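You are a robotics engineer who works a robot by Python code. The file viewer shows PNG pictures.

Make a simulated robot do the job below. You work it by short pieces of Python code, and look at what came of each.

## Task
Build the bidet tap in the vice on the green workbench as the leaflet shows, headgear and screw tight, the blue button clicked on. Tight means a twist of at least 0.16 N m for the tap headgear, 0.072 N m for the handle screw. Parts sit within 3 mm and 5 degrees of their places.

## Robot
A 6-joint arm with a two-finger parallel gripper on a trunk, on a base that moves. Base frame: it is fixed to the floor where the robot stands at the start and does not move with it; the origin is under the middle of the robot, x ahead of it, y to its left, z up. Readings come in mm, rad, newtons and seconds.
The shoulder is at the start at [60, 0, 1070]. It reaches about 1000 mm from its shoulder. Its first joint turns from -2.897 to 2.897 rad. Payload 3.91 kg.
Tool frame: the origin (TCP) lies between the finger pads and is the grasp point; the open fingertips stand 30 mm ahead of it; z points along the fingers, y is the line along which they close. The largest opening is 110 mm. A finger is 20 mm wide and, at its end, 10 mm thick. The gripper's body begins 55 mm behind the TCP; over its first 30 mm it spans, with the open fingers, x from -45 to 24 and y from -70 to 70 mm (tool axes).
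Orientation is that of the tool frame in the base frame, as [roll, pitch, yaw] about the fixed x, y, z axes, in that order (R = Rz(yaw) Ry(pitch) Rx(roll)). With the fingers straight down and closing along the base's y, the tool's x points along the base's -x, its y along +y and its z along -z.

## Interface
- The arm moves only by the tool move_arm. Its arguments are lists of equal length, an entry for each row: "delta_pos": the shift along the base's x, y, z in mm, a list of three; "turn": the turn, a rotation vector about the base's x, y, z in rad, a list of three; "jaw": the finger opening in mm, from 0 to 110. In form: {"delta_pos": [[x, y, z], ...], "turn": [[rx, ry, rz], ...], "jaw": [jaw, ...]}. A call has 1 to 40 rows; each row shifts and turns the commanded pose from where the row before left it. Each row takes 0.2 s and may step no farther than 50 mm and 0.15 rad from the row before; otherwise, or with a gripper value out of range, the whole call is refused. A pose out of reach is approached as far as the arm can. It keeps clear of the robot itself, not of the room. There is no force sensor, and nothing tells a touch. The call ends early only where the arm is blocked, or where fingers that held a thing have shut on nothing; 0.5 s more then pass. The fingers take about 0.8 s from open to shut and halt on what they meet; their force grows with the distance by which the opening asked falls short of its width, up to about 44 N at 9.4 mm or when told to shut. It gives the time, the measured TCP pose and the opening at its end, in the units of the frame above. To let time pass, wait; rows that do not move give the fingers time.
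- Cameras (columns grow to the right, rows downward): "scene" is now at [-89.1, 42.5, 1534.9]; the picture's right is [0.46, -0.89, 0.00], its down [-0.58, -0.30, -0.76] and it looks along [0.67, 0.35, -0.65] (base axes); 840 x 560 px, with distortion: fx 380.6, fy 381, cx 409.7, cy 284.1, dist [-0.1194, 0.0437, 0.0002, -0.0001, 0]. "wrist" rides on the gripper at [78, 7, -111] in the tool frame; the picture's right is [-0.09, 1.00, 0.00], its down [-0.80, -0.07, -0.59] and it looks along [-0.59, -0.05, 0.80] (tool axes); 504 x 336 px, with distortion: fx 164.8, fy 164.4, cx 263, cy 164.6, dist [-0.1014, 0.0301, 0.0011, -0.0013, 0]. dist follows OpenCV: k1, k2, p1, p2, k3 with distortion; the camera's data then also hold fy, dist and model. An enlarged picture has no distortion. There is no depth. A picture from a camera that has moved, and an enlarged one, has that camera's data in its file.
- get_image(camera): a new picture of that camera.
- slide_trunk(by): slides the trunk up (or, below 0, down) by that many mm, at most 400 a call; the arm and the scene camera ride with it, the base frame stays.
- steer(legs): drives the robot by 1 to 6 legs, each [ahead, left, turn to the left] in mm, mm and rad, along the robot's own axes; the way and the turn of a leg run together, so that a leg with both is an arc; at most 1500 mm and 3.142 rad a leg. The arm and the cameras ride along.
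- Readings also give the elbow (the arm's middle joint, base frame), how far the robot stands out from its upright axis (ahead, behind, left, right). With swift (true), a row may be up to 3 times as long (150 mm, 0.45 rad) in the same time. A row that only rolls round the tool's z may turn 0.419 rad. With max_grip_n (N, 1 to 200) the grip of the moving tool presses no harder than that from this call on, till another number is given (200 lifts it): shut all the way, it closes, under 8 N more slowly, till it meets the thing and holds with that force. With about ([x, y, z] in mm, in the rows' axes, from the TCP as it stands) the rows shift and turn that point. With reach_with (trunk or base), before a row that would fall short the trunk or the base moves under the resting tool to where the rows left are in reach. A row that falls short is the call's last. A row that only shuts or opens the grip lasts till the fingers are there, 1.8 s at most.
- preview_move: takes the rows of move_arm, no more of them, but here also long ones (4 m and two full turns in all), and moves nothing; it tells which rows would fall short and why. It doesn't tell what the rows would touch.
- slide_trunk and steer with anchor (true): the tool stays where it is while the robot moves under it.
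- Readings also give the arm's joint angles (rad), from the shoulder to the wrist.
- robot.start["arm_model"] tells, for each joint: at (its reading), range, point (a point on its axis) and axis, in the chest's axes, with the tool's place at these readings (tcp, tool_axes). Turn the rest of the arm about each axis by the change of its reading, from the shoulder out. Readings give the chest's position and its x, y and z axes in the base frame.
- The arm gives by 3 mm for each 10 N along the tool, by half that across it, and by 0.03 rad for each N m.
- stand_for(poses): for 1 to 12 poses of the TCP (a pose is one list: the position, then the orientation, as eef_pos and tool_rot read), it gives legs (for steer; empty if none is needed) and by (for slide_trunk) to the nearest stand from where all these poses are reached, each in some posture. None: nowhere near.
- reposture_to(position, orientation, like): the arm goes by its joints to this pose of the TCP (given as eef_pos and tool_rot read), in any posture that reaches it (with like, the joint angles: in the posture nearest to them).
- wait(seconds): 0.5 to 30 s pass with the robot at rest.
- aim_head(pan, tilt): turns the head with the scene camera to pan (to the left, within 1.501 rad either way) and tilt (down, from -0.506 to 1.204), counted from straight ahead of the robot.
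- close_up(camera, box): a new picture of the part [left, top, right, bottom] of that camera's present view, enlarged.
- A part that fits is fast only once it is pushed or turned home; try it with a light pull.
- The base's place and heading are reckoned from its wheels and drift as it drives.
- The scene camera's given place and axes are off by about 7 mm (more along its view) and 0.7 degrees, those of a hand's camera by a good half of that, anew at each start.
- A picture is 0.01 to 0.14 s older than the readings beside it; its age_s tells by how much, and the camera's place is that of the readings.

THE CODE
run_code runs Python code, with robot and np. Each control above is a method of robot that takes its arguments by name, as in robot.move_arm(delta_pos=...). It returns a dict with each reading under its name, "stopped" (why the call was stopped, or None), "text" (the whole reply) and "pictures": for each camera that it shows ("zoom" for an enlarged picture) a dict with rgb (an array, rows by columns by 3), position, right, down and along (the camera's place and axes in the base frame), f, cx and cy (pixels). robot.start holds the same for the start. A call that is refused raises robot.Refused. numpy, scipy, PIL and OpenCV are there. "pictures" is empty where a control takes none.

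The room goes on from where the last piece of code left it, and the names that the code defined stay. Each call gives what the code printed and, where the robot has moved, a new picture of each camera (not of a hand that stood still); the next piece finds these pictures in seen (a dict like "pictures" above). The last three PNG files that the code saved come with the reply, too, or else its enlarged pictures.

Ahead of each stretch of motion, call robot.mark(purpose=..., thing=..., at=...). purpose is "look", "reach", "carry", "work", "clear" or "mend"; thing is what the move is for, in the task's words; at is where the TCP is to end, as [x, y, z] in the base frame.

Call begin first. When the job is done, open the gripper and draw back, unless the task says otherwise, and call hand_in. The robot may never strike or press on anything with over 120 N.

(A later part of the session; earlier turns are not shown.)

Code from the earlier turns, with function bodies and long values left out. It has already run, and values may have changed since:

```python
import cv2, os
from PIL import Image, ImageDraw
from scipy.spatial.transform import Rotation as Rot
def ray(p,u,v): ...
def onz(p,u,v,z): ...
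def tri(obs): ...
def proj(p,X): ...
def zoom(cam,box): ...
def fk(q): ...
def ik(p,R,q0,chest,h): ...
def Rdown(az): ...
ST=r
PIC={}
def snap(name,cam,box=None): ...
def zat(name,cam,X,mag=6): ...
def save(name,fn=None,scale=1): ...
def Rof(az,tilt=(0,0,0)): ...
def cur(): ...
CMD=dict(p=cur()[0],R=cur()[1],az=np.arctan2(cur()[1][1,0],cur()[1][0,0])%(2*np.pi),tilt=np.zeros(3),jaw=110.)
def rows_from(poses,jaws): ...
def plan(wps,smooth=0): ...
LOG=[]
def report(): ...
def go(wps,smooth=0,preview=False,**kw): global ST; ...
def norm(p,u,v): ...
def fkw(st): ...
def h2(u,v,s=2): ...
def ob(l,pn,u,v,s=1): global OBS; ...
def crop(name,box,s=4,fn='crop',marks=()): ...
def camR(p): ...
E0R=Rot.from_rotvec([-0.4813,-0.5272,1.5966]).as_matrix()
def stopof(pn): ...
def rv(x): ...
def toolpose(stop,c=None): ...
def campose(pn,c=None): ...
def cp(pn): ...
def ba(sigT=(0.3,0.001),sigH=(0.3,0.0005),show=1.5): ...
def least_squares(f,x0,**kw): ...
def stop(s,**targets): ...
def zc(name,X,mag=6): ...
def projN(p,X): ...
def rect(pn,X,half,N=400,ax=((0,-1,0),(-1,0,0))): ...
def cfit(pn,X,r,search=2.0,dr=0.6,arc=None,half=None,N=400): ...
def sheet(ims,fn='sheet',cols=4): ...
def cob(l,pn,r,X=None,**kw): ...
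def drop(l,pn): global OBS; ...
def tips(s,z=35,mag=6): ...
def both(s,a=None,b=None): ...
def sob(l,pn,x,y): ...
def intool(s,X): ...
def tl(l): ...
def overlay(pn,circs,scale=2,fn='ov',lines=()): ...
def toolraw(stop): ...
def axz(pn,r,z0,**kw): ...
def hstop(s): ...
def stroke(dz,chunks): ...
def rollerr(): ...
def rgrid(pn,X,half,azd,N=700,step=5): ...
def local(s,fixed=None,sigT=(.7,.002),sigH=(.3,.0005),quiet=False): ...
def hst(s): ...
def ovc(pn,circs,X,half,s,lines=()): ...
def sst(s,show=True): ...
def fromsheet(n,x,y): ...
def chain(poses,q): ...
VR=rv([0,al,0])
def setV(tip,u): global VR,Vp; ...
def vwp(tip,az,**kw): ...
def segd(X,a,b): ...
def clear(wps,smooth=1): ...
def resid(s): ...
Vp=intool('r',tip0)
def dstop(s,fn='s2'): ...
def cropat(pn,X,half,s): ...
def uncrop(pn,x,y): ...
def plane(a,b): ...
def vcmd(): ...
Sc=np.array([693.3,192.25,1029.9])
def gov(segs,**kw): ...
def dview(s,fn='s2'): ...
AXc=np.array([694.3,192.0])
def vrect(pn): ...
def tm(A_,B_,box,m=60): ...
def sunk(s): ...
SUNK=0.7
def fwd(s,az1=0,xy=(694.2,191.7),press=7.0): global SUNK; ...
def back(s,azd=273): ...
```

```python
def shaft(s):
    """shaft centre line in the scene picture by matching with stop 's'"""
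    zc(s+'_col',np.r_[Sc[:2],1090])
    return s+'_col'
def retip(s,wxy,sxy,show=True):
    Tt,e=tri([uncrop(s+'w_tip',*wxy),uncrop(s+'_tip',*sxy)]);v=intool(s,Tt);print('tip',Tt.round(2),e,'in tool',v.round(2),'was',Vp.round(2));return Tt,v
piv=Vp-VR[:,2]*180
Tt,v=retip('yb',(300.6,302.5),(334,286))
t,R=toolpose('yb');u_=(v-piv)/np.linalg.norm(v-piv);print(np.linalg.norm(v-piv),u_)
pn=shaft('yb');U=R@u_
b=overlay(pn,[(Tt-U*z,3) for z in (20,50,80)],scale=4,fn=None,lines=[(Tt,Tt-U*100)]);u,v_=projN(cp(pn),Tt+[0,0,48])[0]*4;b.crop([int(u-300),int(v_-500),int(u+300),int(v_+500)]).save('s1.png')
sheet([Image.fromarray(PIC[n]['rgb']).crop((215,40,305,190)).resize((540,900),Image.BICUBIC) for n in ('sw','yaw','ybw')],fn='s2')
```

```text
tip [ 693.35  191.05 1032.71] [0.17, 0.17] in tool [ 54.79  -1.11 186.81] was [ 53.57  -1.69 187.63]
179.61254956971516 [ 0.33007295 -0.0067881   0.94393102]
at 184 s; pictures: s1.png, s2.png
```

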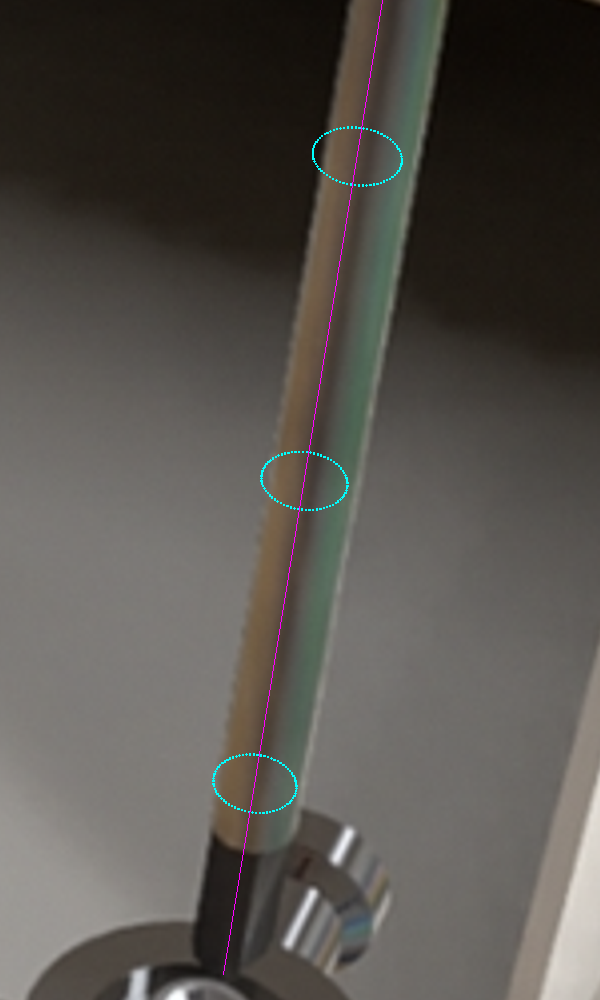

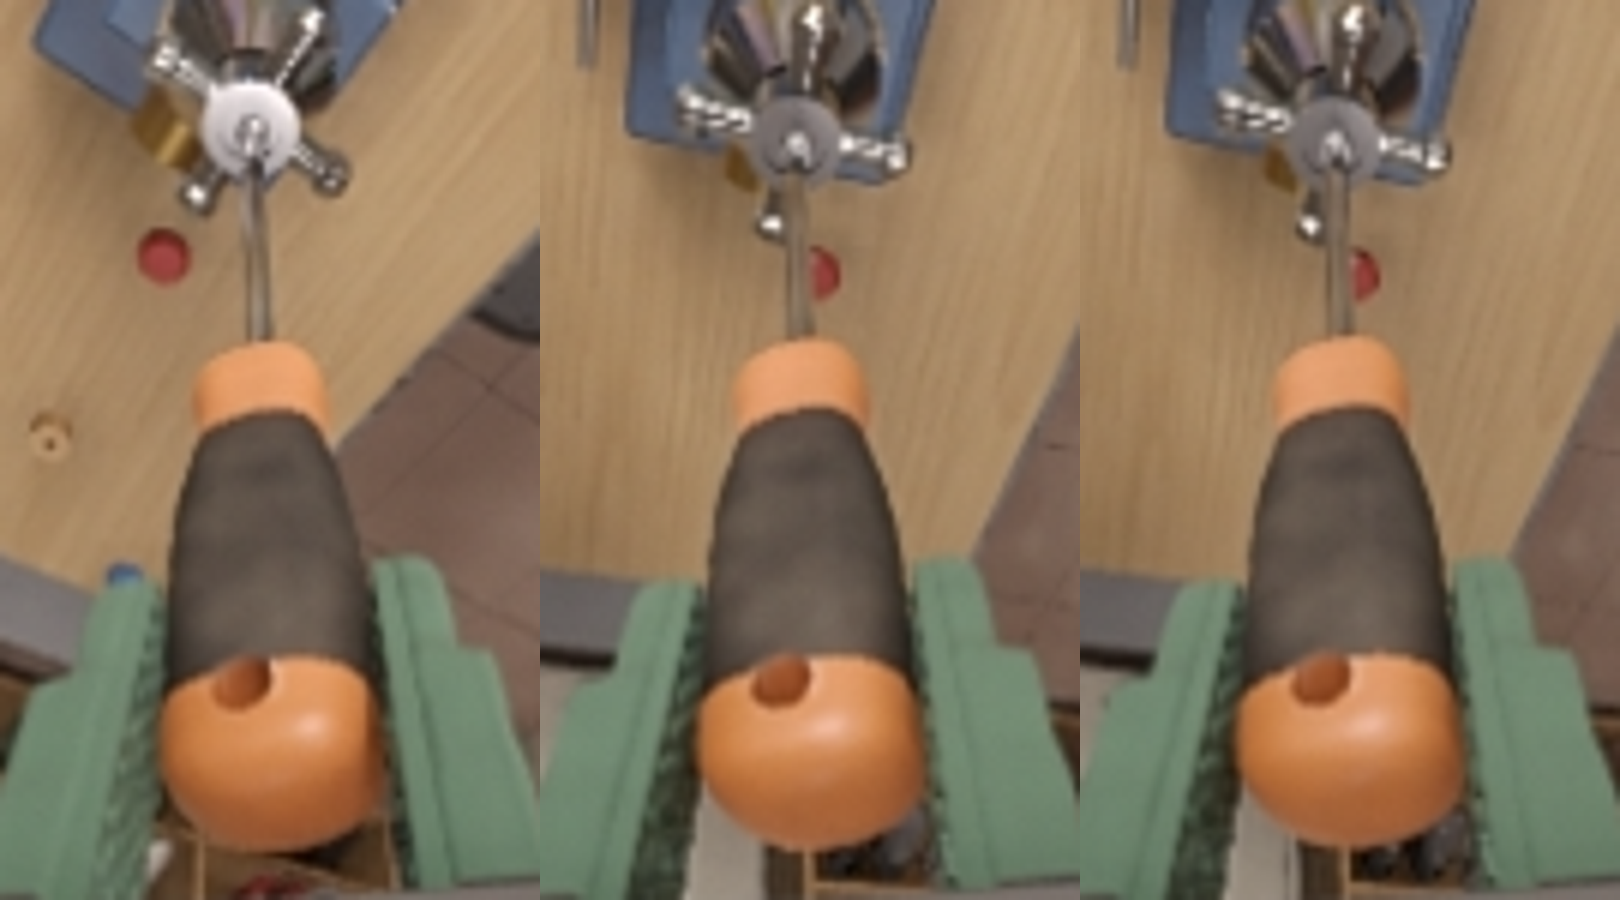

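```python
setV([54.9,-1.25,186.9],np.array([.326,-.008,.945]));piv=Vp-VR[:,2]*180
BIAS=0.
def gov(segs,**kw):
    global BIAS
    xv=lambda a:np.array([np.cos(a),np.sin(a),0])
    a=np.r_[vcmd()-BIAS*xv(CMD['az']),CMD['az'],BIAS];w=[]
    for sg in segs:
        b=np.r_[sg[0],np.radians(sg[1]),sg[3] if len(sg)>3 else 0];n=sg[2]
        for i in range(1,n+1):
            x=a+(b-a)*i/n;w.append(vwp(x[:3]+x[4]*xv(x[3]),x[3],w=9,v=200))
        a=b
    BIAS=a[4];return go(w,**kw)
def fwd(s,az1=0,xy=(694.2,191.7),press=7.0):
    global SUNK
    zt=1029.9-SUNK;a0=np.degrees(CMD['az']);n=int(np.ceil(np.radians(a0-az1)/.147))
    gov([(np.r_[xy,zt-.5],a0,1),(np.r_[xy,zt-3.5],a0,1),(np.r_[xy,zt-press+.7],a0,2,1.2),(np.r_[AXc,zt-press-.8*(a0-az1)/360],az1,n,1.2)])
    dview(s,'s2');SUNK=sunk(s)
def autotip(s):
    """find the bit by matching with stop yb, in both cameras"""
    o=[]
    for cam,(x,y) in (('w_tip',(300.6,302.5)),('_tip',(336,286))):
        ref='yb'+cam;_,u,v=uncrop(ref,x,y);ui,vi=int(u),int(v)
        bx=(-14,-5,14,40) if cam[0]=='w' else (-12,-45,22,-3)
        up=lambda im:cv2.resize(im.astype(np.float32),None,fx=4,fy=4,interpolation=cv2.INTER_CUBIC)
        Tm=up(PIC[ref]['rgb'][vi+bx[1]:vi+bx[3],ui+bx[0]:ui+bx[2]]);t,R=toolpose(s);pu,pv=projN(cp(s+cam),t+R@Vp)[0].astype(int)
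        r_=cv2.matchTemplate(up(PIC[s+cam]['rgb'][pv+bx[1]-10:pv+bx[3]+10,pu+bx[0]-10:pu+bx[2]+10]),Tm,cv2.TM_CCOEFF_NORMED);_,mx,_,(a,b)=cv2.minMaxLoc(r_)
        o.append((cp(s+cam),pu-10+a/4+u-ui,pv-10+b/4+v-vi));print('  match',round(mx,2),end='')
    Tt,e=tri(o);print('  tip',Tt.round(2),e,'off screw',(Tt-Sc)[:2].round(2),'in tool',intool(s,Tt).round(2));return Tt
fwd('xc',xy=(694.2,191.7));T_=back('yc',276);Tt=autotip('yc')
```

```text
t 191.8 stopped None | tcp [ 703.1  191.1 1219.8] err [-1.45 -1.21  4.12] roterr [0.0018 0.0118 0.0031] gap 32.4 
  q [1.267, 0.6, 0.0, 0.96, -0.094, 1.911, 2.876] chest [210.8, 343.6, 1069.4]
tool by camera [ 702.75  193.27 1219.28] minus cmd [-1.8   0.96  3.59] [0.0023 0.0115 0.0034] fk [ 0.03 -0.32 -0.61]
local xc cost 1.2 {} tool-cmd [-0.96  0.39  3.2 ]
tip [ 692.6   192.62 1024.39] minus screw xy [-0.7   0.37] minus cmd [-2.9   0.62  3.3 ] axis [-0.01    0.0013 -0.9999]
xc head (-0.1, 1.9, 0.99) hub (-0.1, 0.0, 0.63) sunk 1.9
t 199.6 stopped None | tcp [ 694.3  180.8 1226.9] err [-1.15 -1.93  3.11] roterr [ 0.009  -0.0009 -0.0008] gap 32.4 
  q [1.45, 0.522, 0.0, 0.986, 0.295, 1.805, -2.061] chest [210.8, 343.6, 1069.4]
tool by camera [ 694.17  181.96 1226.81] minus cmd [-1.28 -0.77  3.02] [ 0.0084 -0.0018  0.0037] fk [ 0.29  0.61 -0.07]
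local yc cost 0.23 {} tool-cmd [-1.25 -0.73  3.04]
tip [ 693.29  192.62 1032.32] minus screw xy [-0.01  0.37] minus cmd [-0.91  0.92  3.12] axis [ 0.0019  0.0085 -1.    ]
  match 0.72  match 0.87  tip [ 693.42  191.28 1032.05] [0.15, 0.15] off screw [ 0.12 -0.97] in tool [ 56.26  -1.23 186.71]
at 200 s; pictures: scene, wrist, s2.png, s1.png
```

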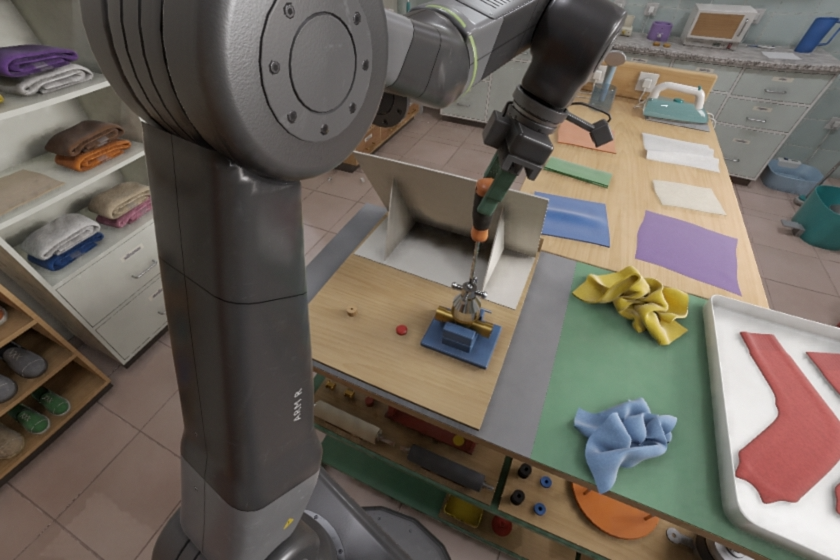

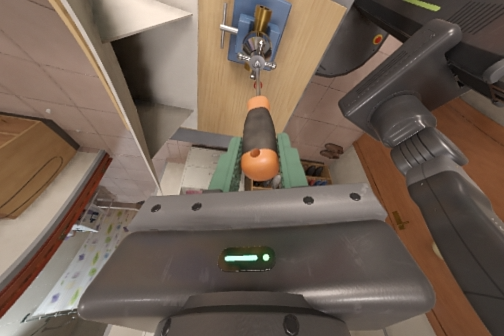

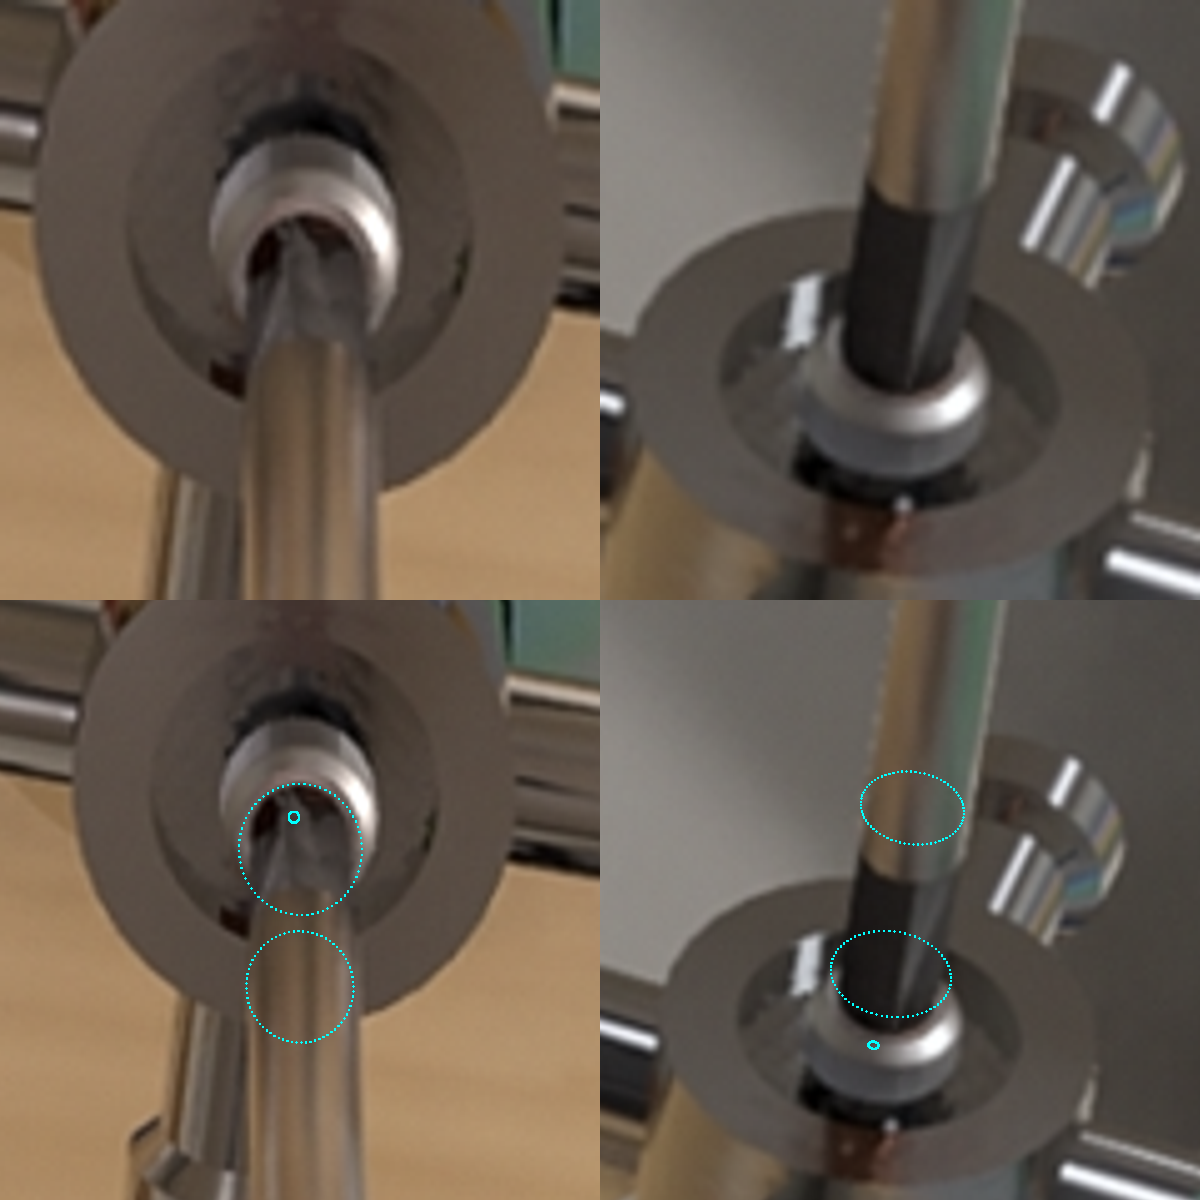

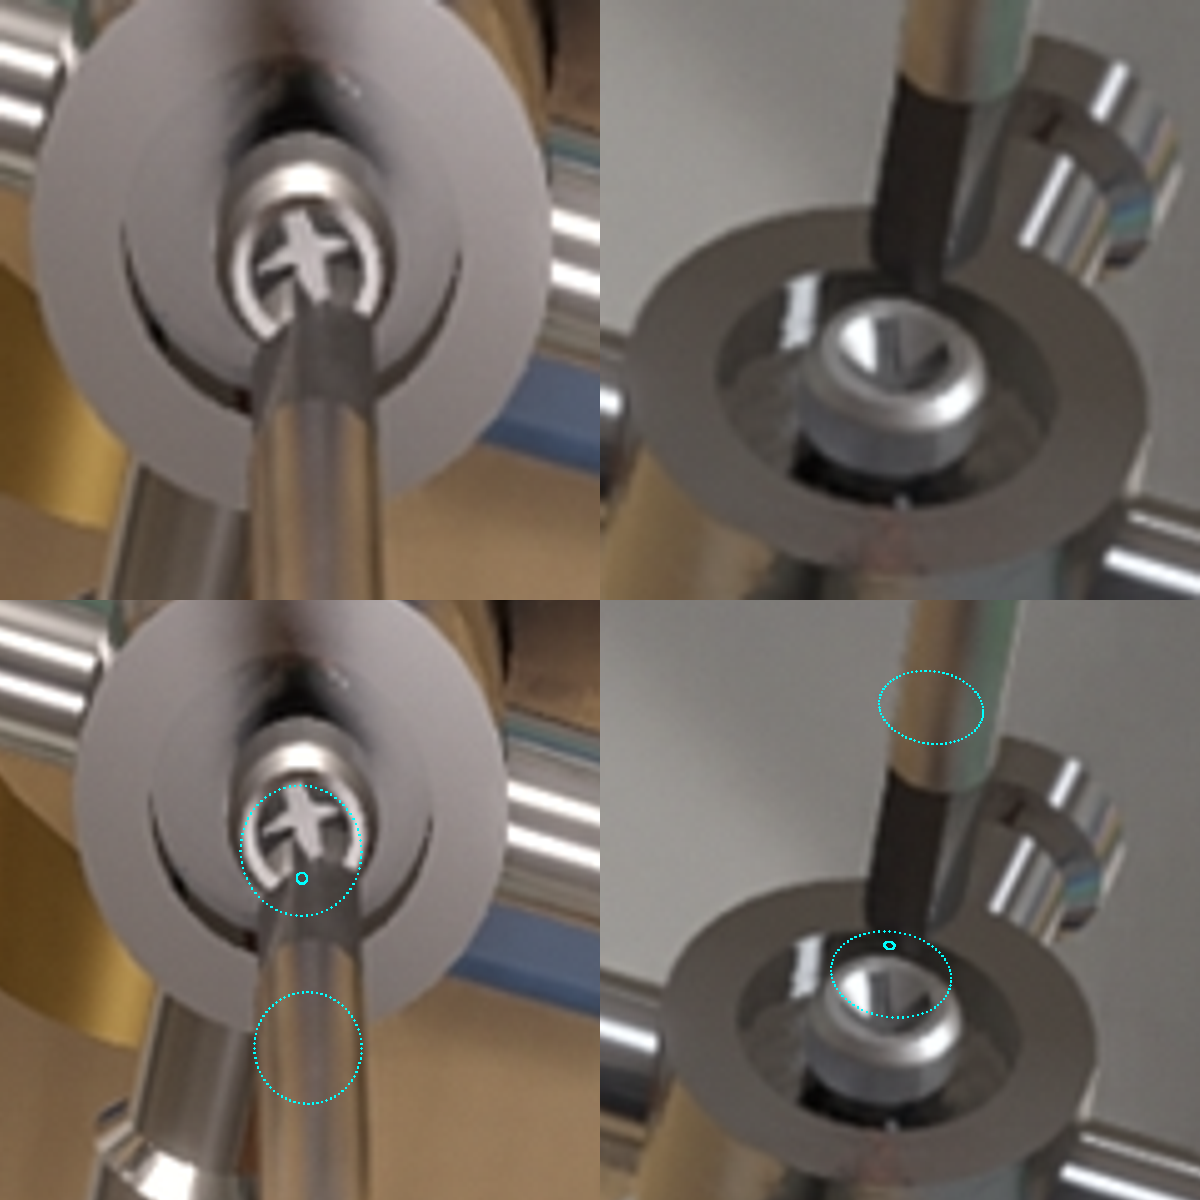

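```python
RES=dict(p=np.zeros(3),R=np.eye(3))
def rows_q(poses,jaws):
    p,R=CMD['p']+RES['p'],RES['R']@CMD['R'];dp=[];tu=[]
    for P,Q in poses:
        a=np.round(P-p,1);b=np.round(Rot.from_matrix(Q@R.T).as_rotvec(),3);dp.append(a.tolist());tu.append(b.tolist());p=p+a;R=rv(b)@R
    return dict(delta_pos=dp,turn=tu,jaw=[float(j) for j in jaws]),dict(p=p-P,R=R@Q.T)
def go(wps,smooth=0,**kw):
    global ST
    if isinstance(wps,dict): wps=[wps]
    L_,J=plan(wps,smooth)
    for k in range(0,len(L_),40):
        Lk,Jk=L_[k:k+40],J[k:k+40];rows,res=rows_q([(l[:3],Rof(l[3],l[4:])) for l in Lk],Jk)
        ST=robot.move_arm(**rows,**kw);l=Lk[-1];RES.update(res)
        CMD.update(p=l[:3].copy(),R=Rof(l[3],l[4:]),az=l[3],tilt=l[4:].copy(),jaw=Jk[-1]);LOG.append((dict(CMD),{k:v for k,v in ST.items() if k!='pictures'}))
        if ST['stopped']: print(ST['text']);raise RuntimeError('stopped')
    report();return ST
def upd(s,Tt):
    v=intool(s,Tt)+[-.35,0,0];v=piv+(v-piv)/np.linalg.norm(v-piv)*180;setV(v,v-piv);print('  Vp',Vp.round(2))
upd('yc',Tt)
fwd('xd',press=8.6);T_=back('yd',276);Tt=autotip('yd');upd('yd',Tt)
assert np.linalg.norm((Tt-Sc)[:2])<1.8 and 2.3<SUNK<2.8
fwd('xe',press=8.6);T_=back('ye',276);Tt=autotip('ye');upd('ye',Tt)
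```

```text
Vp [ 55.86  -1.23 186.57]
t 207.4 stopped None | tcp [ 702.7  191.8 1217.5] err [-1.93 -0.51  4.17] roterr [ 0.0008  0.0102 -0.0075] gap 32.4 
  q [1.269, 0.604, 0.0, 0.955, -0.093, 1.916, 2.887] chest [210.7, 344.0, 1069.4]
tool by camera [ 703.95  192.37 1219.46] minus cmd [-0.68  0.06  6.14] [ 0.0012  0.0094 -0.0081] fk [-0.87  0.13 -0.99]
local xd cost 0.75 {} tool-cmd [-0.26  0.45  5.96]
tip [ 693.56  192.91 1024.83] minus screw xy [0.26 0.66] minus cmd [-1.94  0.91  6.05] axis [-0.0086  0.002  -1.    ]
xd head (-0.1, 2.5, 0.98) hub (-0.1, 0.0, 0.66) sunk 2.5
t 215.0 stopped None | tcp [ 693.8  182.5 1225.4] err [-1.66 -0.15  2.26] roterr [ 0.0071  0.0009 -0.0041] gap 32.3 
  q [1.452, 0.522, 0.0, 0.991, 0.3, 1.805, -2.058] chest [211.1, 343.5, 1069.4]
tool by camera [ 694.97  182.19 1226.25] minus cmd [-0.49 -0.46  3.11] [ 0.0102  0.0009 -0.0067] fk [-1.25  0.82 -1.27]
local yd cost 0.65 {} tool-cmd [-1.01 -0.97  2.89]
tip [ 692.91  192.53 1031.58] minus screw xy [-0.39  0.28] minus cmd [-1.29  0.83  2.98] axis [-0.0018  0.0092 -1.    ]
  match 0.58  match 0.78  tip [ 693.54  192.1  1029.75] [0.04, 0.04] off screw [ 0.24 -0.15] in tool [ 56.94  -1.83 188.11]
  Vp [ 56.03  -1.81 186.5 ]
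t 222.9 stopped None | tcp [ 703.3  191.7 1218.4] err [-1.35 -0.65  5.69] roterr [ 0.004   0.0112 -0.0025] gap 32.3 
  q [1.267, 0.606, 0.0, 0.956, -0.094, 1.916, 2.883] chest [210.8, 343.9, 1069.4]
tool by camera [ 704.47  193.22 1217.82] minus cmd [-0.18  0.87  5.11] [ 0.0027  0.009  -0.0045] fk [-0.87 -0.1  -0.55]
local xe cost 0.56 {} tool-cmd [-0.7   0.97  5.35]
tip [ 692.86  193.57 1023.64] minus screw xy [-0.44  1.32] minus cmd [-2.64  1.57  5.45] axis [-0.01    0.0029 -0.9999]
xe head (-0.1, 3.1, 0.99) hub (-0.1, 0.0, 0.64) sunk 3.1
t 230.8 stopped None | tcp [ 692.8  181.9 1225.6] err [-2.71 -0.74  3.07] roterr [ 0.0061  0.0013 -0.0037] gap 32.3 
  q [1.452, 0.524, 0.0, 0.988, 0.298, 1.808, -2.056] chest [210.9, 343.6, 1069.4]
tool by camera [ 693.45  182.47 1226.32] minus cmd [-2.06 -0.17  3.8 ] [ 0.0055  0.0011 -0.0037] fk [ 0.23  0.06 -1.2 ]
local ye cost 0.32 {} tool-cmd [-1.77 -0.31  3.73]
tip [ 692.35  192.42 1031.79] minus screw xy [-0.95  0.17] minus cmd [-1.85  0.72  3.79] axis [-0.0006  0.0053 -1.    ]
  match 0.59  match 0.87  tip [ 691.19  191.38 1033.2 ] [0.06, 0.06] off screw [-2.11 -0.87] in tool [ 56.42  -0.54 184.87]
  Vp [ 56.58  -0.54 186.32]
at 231 s; pictures: scene, wrist, s2.png, s1.png
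```

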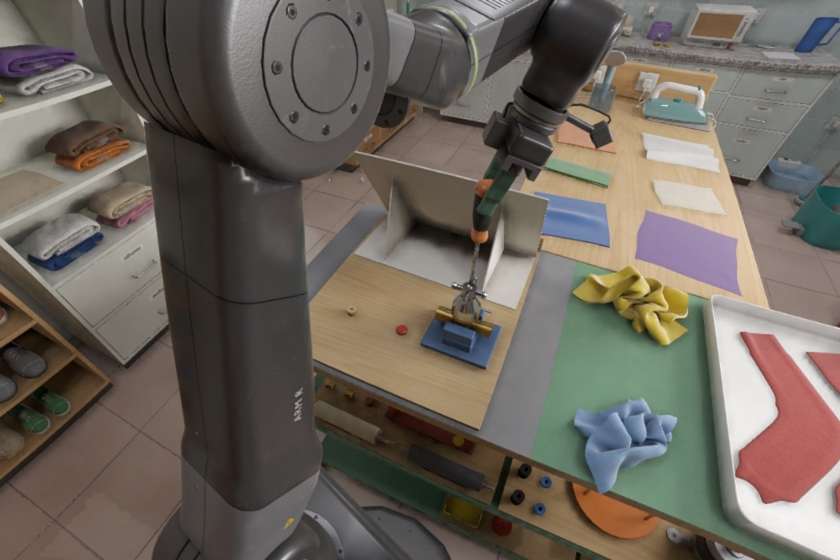

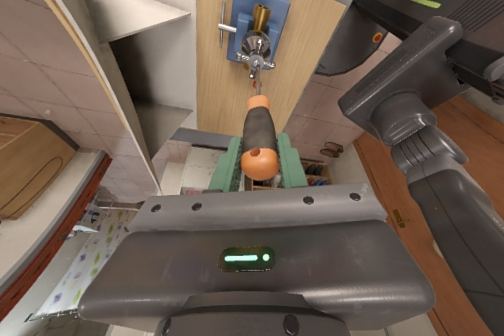

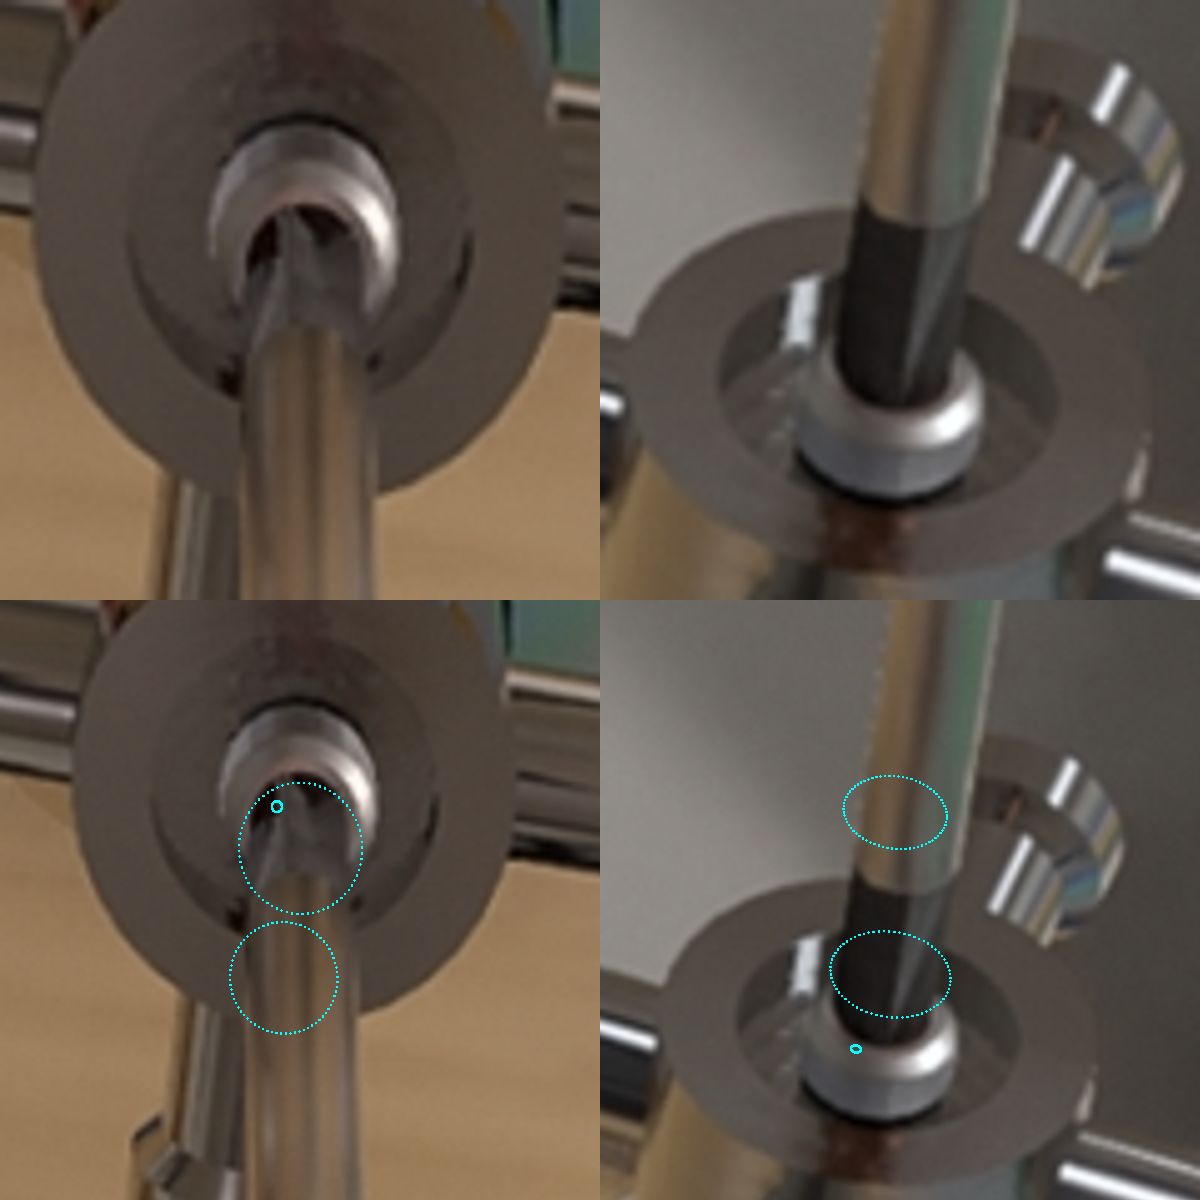

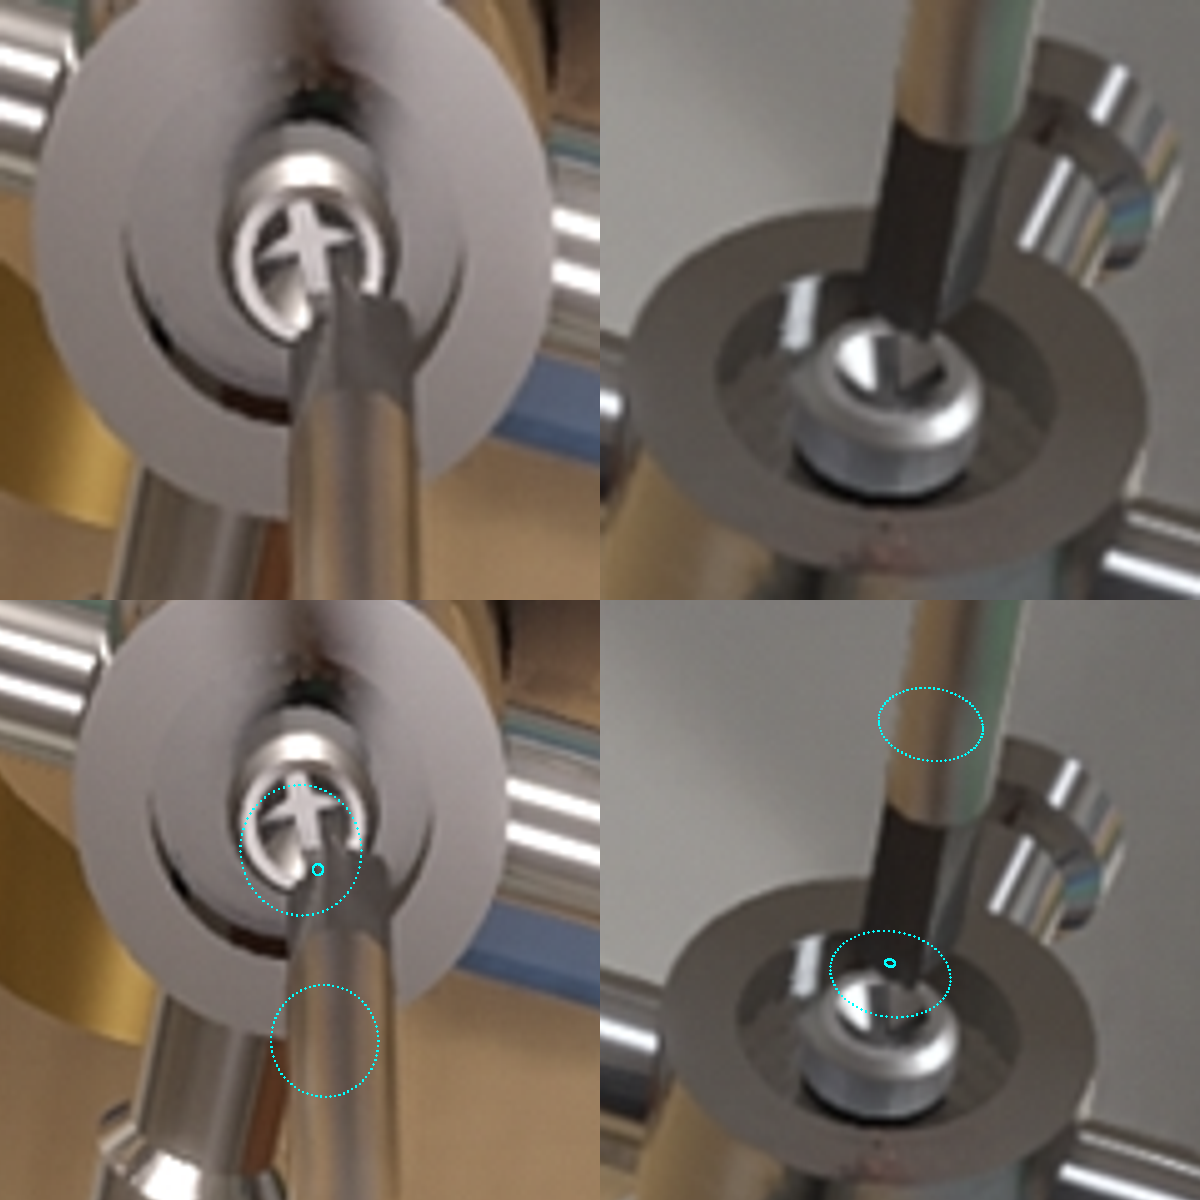

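```python
Tt,v=retip('ye',(347,297),(315,333));v=piv+(v-piv)/np.linalg.norm(v-piv)*180;setV(v,v-piv)
xy=(vcmd()+Sc-Tt)[:2];print(xy);assert np.linalg.norm(xy-[694.8,191.7])<1.2
AXc=np.array([694.6,191.8])
def zlag():
    p=robot.get_image(camera='wrist')['pictures']['wrist']
    e=[Rot.from_matrix(M@CMD['R'].T).as_rotvec()[2] for M in (camR(p)@E0R.T,cur()[1],fkw(ST)[1])];print('  az',round(np.degrees(CMD['az']),1),'lag',np.round(e,4));return .4*e[0]+.2*e[1]+.4*e[2]
fwd('xf',az1=60,xy=xy,press=10.5);l=zlag()
if l<.008:
    for i,a in enumerate((30,15,0)):
        gov([(np.r_[AXc,vcmd()[2]-.05],a,4 if i==0 else 2,1.2)]);l=zlag()
        if l>.008: break
    dview('xg','s1');SUNK=sunk('xg')
```

```text
tip [ 691.3   191.62 1031.39] [0.05, 0.05] in tool [ 56.82  -0.7  186.65] was [ 56.58  -0.54 186.32]
[695.15857257 191.52469079]
t 237.1 stopped None | tcp [ 697.3  201.3 1218.1] err [-2.28  0.36  7.79] roterr [-0.0108  0.008  -0.001 ] gap 32.3 
  q [1.159, 0.466, 0.0, 1.208, -0.33, 1.599, 1.97] chest [210.3, 344.1, 1069.4]
tool by camera [ 698.38  201.89 1216.02] minus cmd [-1.2   0.95  5.71] [-0.0108  0.004  -0.0017] fk [-0.93  0.22  1.49]
local xf cost 0.86 {} tool-cmd [-1.82  0.89  5.89]
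tip [ 692.38  191.61 1021.84] minus screw xy [-0.92 -0.64] minus cmd [-2.82 -1.23  6.02] axis [-0.0051 -0.011  -0.9999]
xf head (-0.1, 3.6, 0.98) hub (0.0, 0.0, 0.76) sunk 3.6
  az 60.0 lag [-0.0017 -0.001  -0.0003]
t 238.6 stopped None | tcp [ 702.3  197.7 1217.3] err [-1.18  0.47  7.04] roterr [-0.0022  0.0107 -0.0041] gap 32.3 
  q [1.204, 0.555, 0.0, 1.061, -0.234, 1.792, 2.417] chest [210.5, 344.2, 1069.4]
  az 30.0 lag [-0.0036 -0.0041 -0.0026]
t 239.4 stopped None | tcp [ 701.6  195.7 1216.5] err [-2.98  0.95  6.29] roterr [-0.0012  0.0104 -0.0016] gap 32.3 
  q [1.234, 0.586, 0.0, 1.002, -0.169, 1.864, 2.646] chest [210.2, 344.1, 1069.4]
  az 15.0 lag [-0.0037 -0.0016 -0.0022]
t 240.1 stopped None | tcp [ 704.4  192.3 1217. ] err [-0.6   0.24  6.84] roterr [ 0.0064  0.0123 -0.0036] gap 32.3 
  q [1.271, 0.613, 0.0, 0.948, -0.091, 1.925, 2.878] chest [210.6, 343.9, 1069.4]
  az 0.0 lag [-0.002  -0.0036 -0.0034]
tool by camera [ 704.72  192.73 1217.43] minus cmd [-0.28  0.67  7.27] [ 0.0037  0.012  -0.002 ] fk [-0.86 -1.14 -0.88]
local xg cost 0.49 {} tool-cmd [-0.49  0.19  7.35]
tip [ 692.91  192.57 1023.15] minus screw xy [-0.39  0.32] minus cmd [-2.89  0.77  7.48] axis [-0.0124  0.0029 -0.9999]
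xg head (0.0, 3.7, 0.98) hub (-0.1, 0.0, 0.62) sunk 3.7
at 240 s; pictures: scene, wrist, s2.png, s1.png
```

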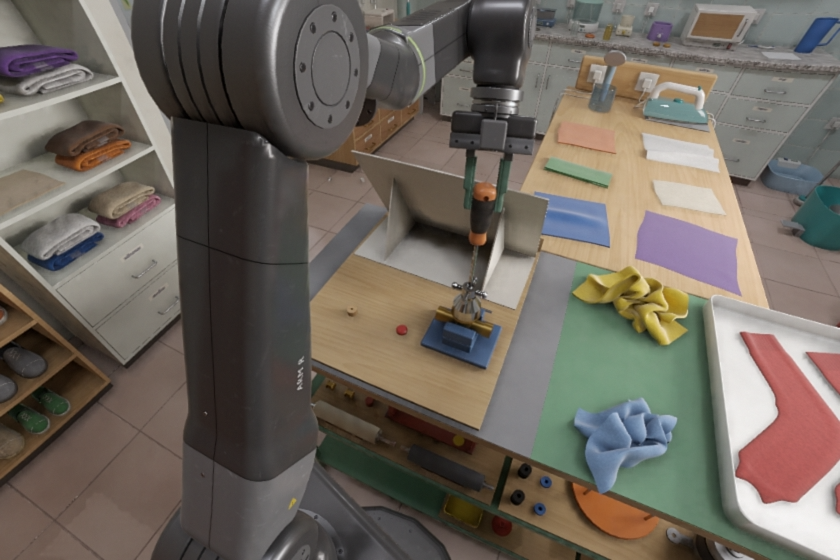

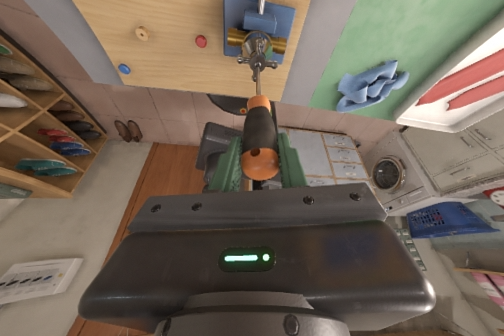

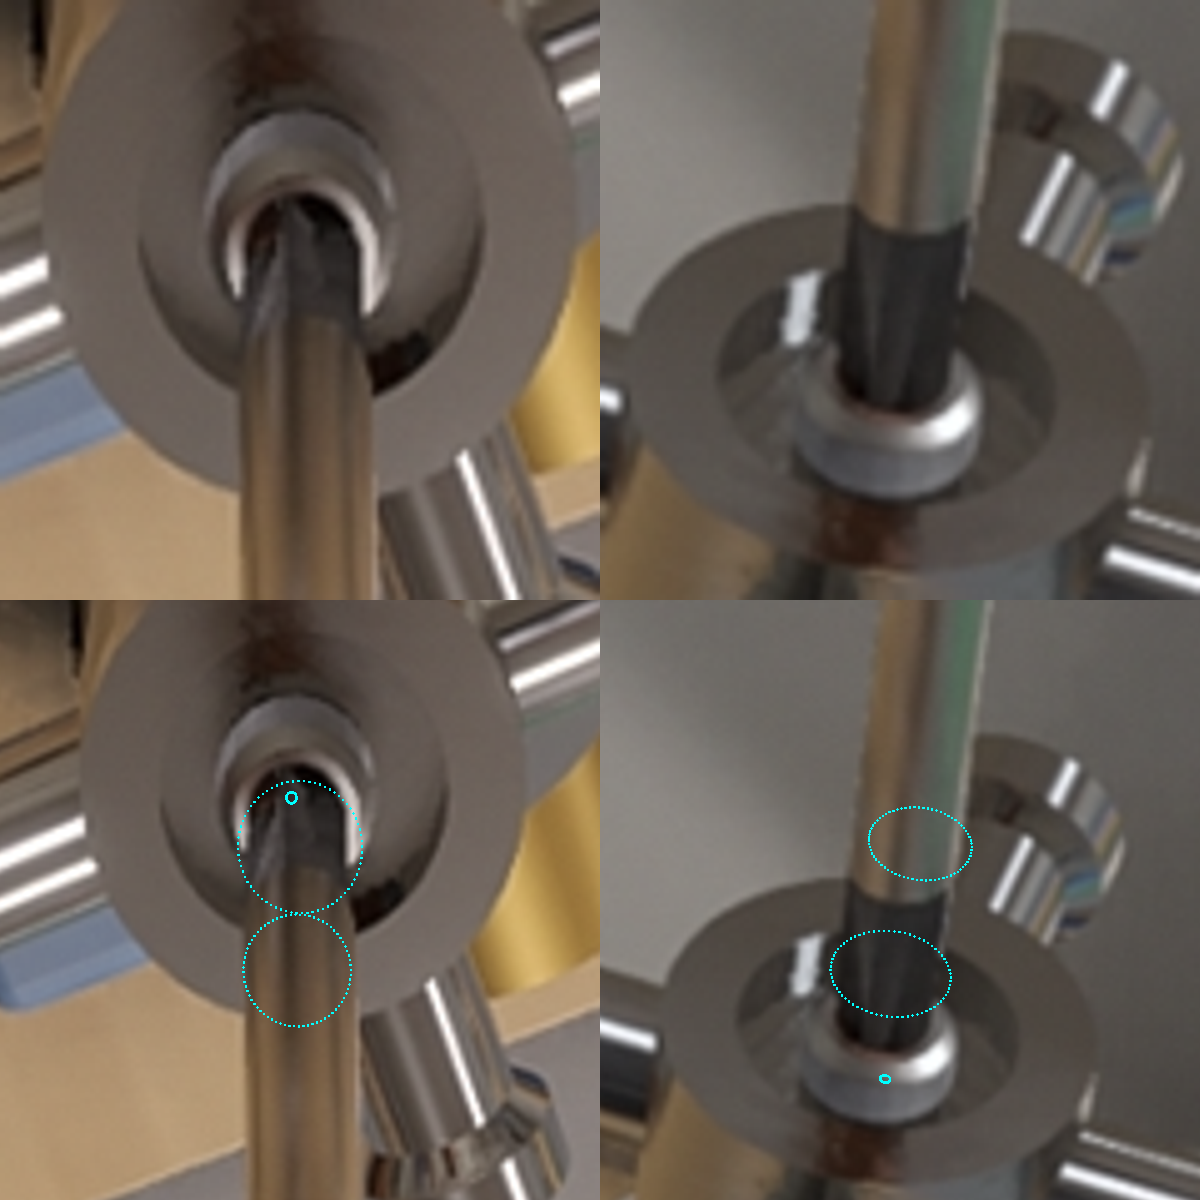

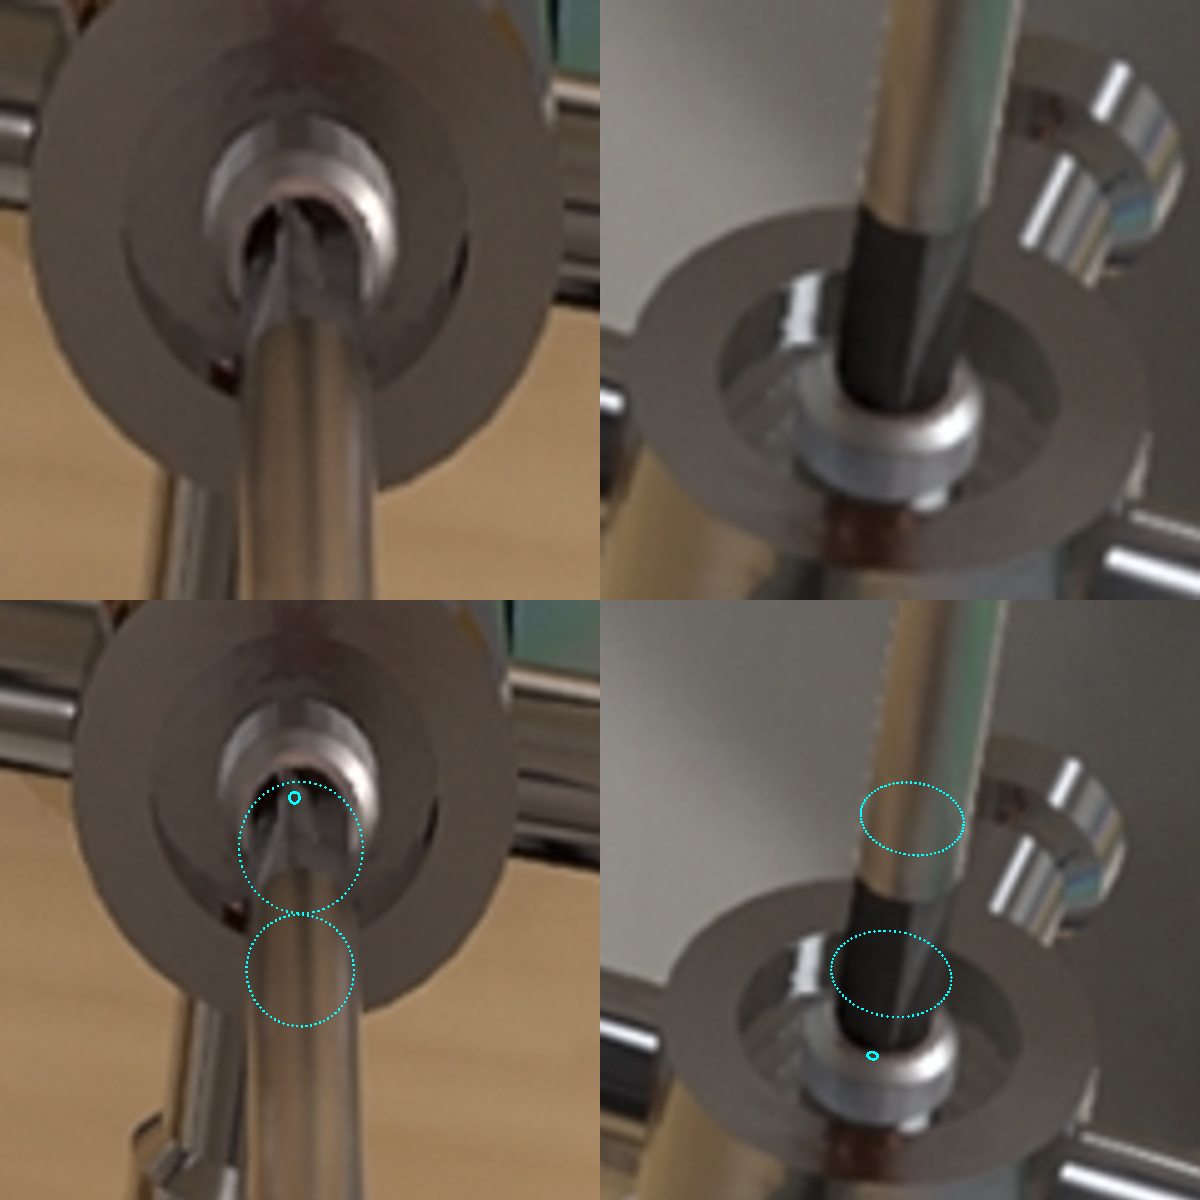

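```python
def back(s,azd=276,xy=(695.1,191.7)):
    zt=1029.9-SUNK;a0=np.degrees(CMD['az'])
    gov([(np.r_[AXc,zt+1],a0+1,3),(np.r_[AXc,zt+1],azd-8,int(np.ceil(np.radians(azd-9-a0)/.147))),(np.r_[xy,zt-1],azd,2)])
    return dview(s,'s1')
T_=back('yg');zlag()
```

```text
t 247.8 stopped None | tcp [ 695.   182.1 1222. ] err [-1.32 -0.47  2.31] roterr [ 0.0082  0.0021 -0.0047] gap 32.3 
  q [1.454, 0.527, 0.0, 0.991, 0.304, 1.799, -2.059] chest [211.0, 343.5, 1069.4]
tool by camera [ 695.78  181.99 1222.75] minus cmd [-0.54 -0.58  3.06] [ 0.0078  0.0038 -0.0034] fk [-0.42  0.14 -0.49]
local yg cost 0.27 {} tool-cmd [-0.55 -0.59  3.06]
tip [ 693.85  192.63 1028.34] minus screw xy [0.55 0.38] minus cmd [-1.25  0.93  3.14] axis [-0.0038  0.0078 -1.    ]
  az 276.0 lag [-0.0034 -0.0047 -0.0059]
at 248 s; pictures: scene, wrist, s1.png
```

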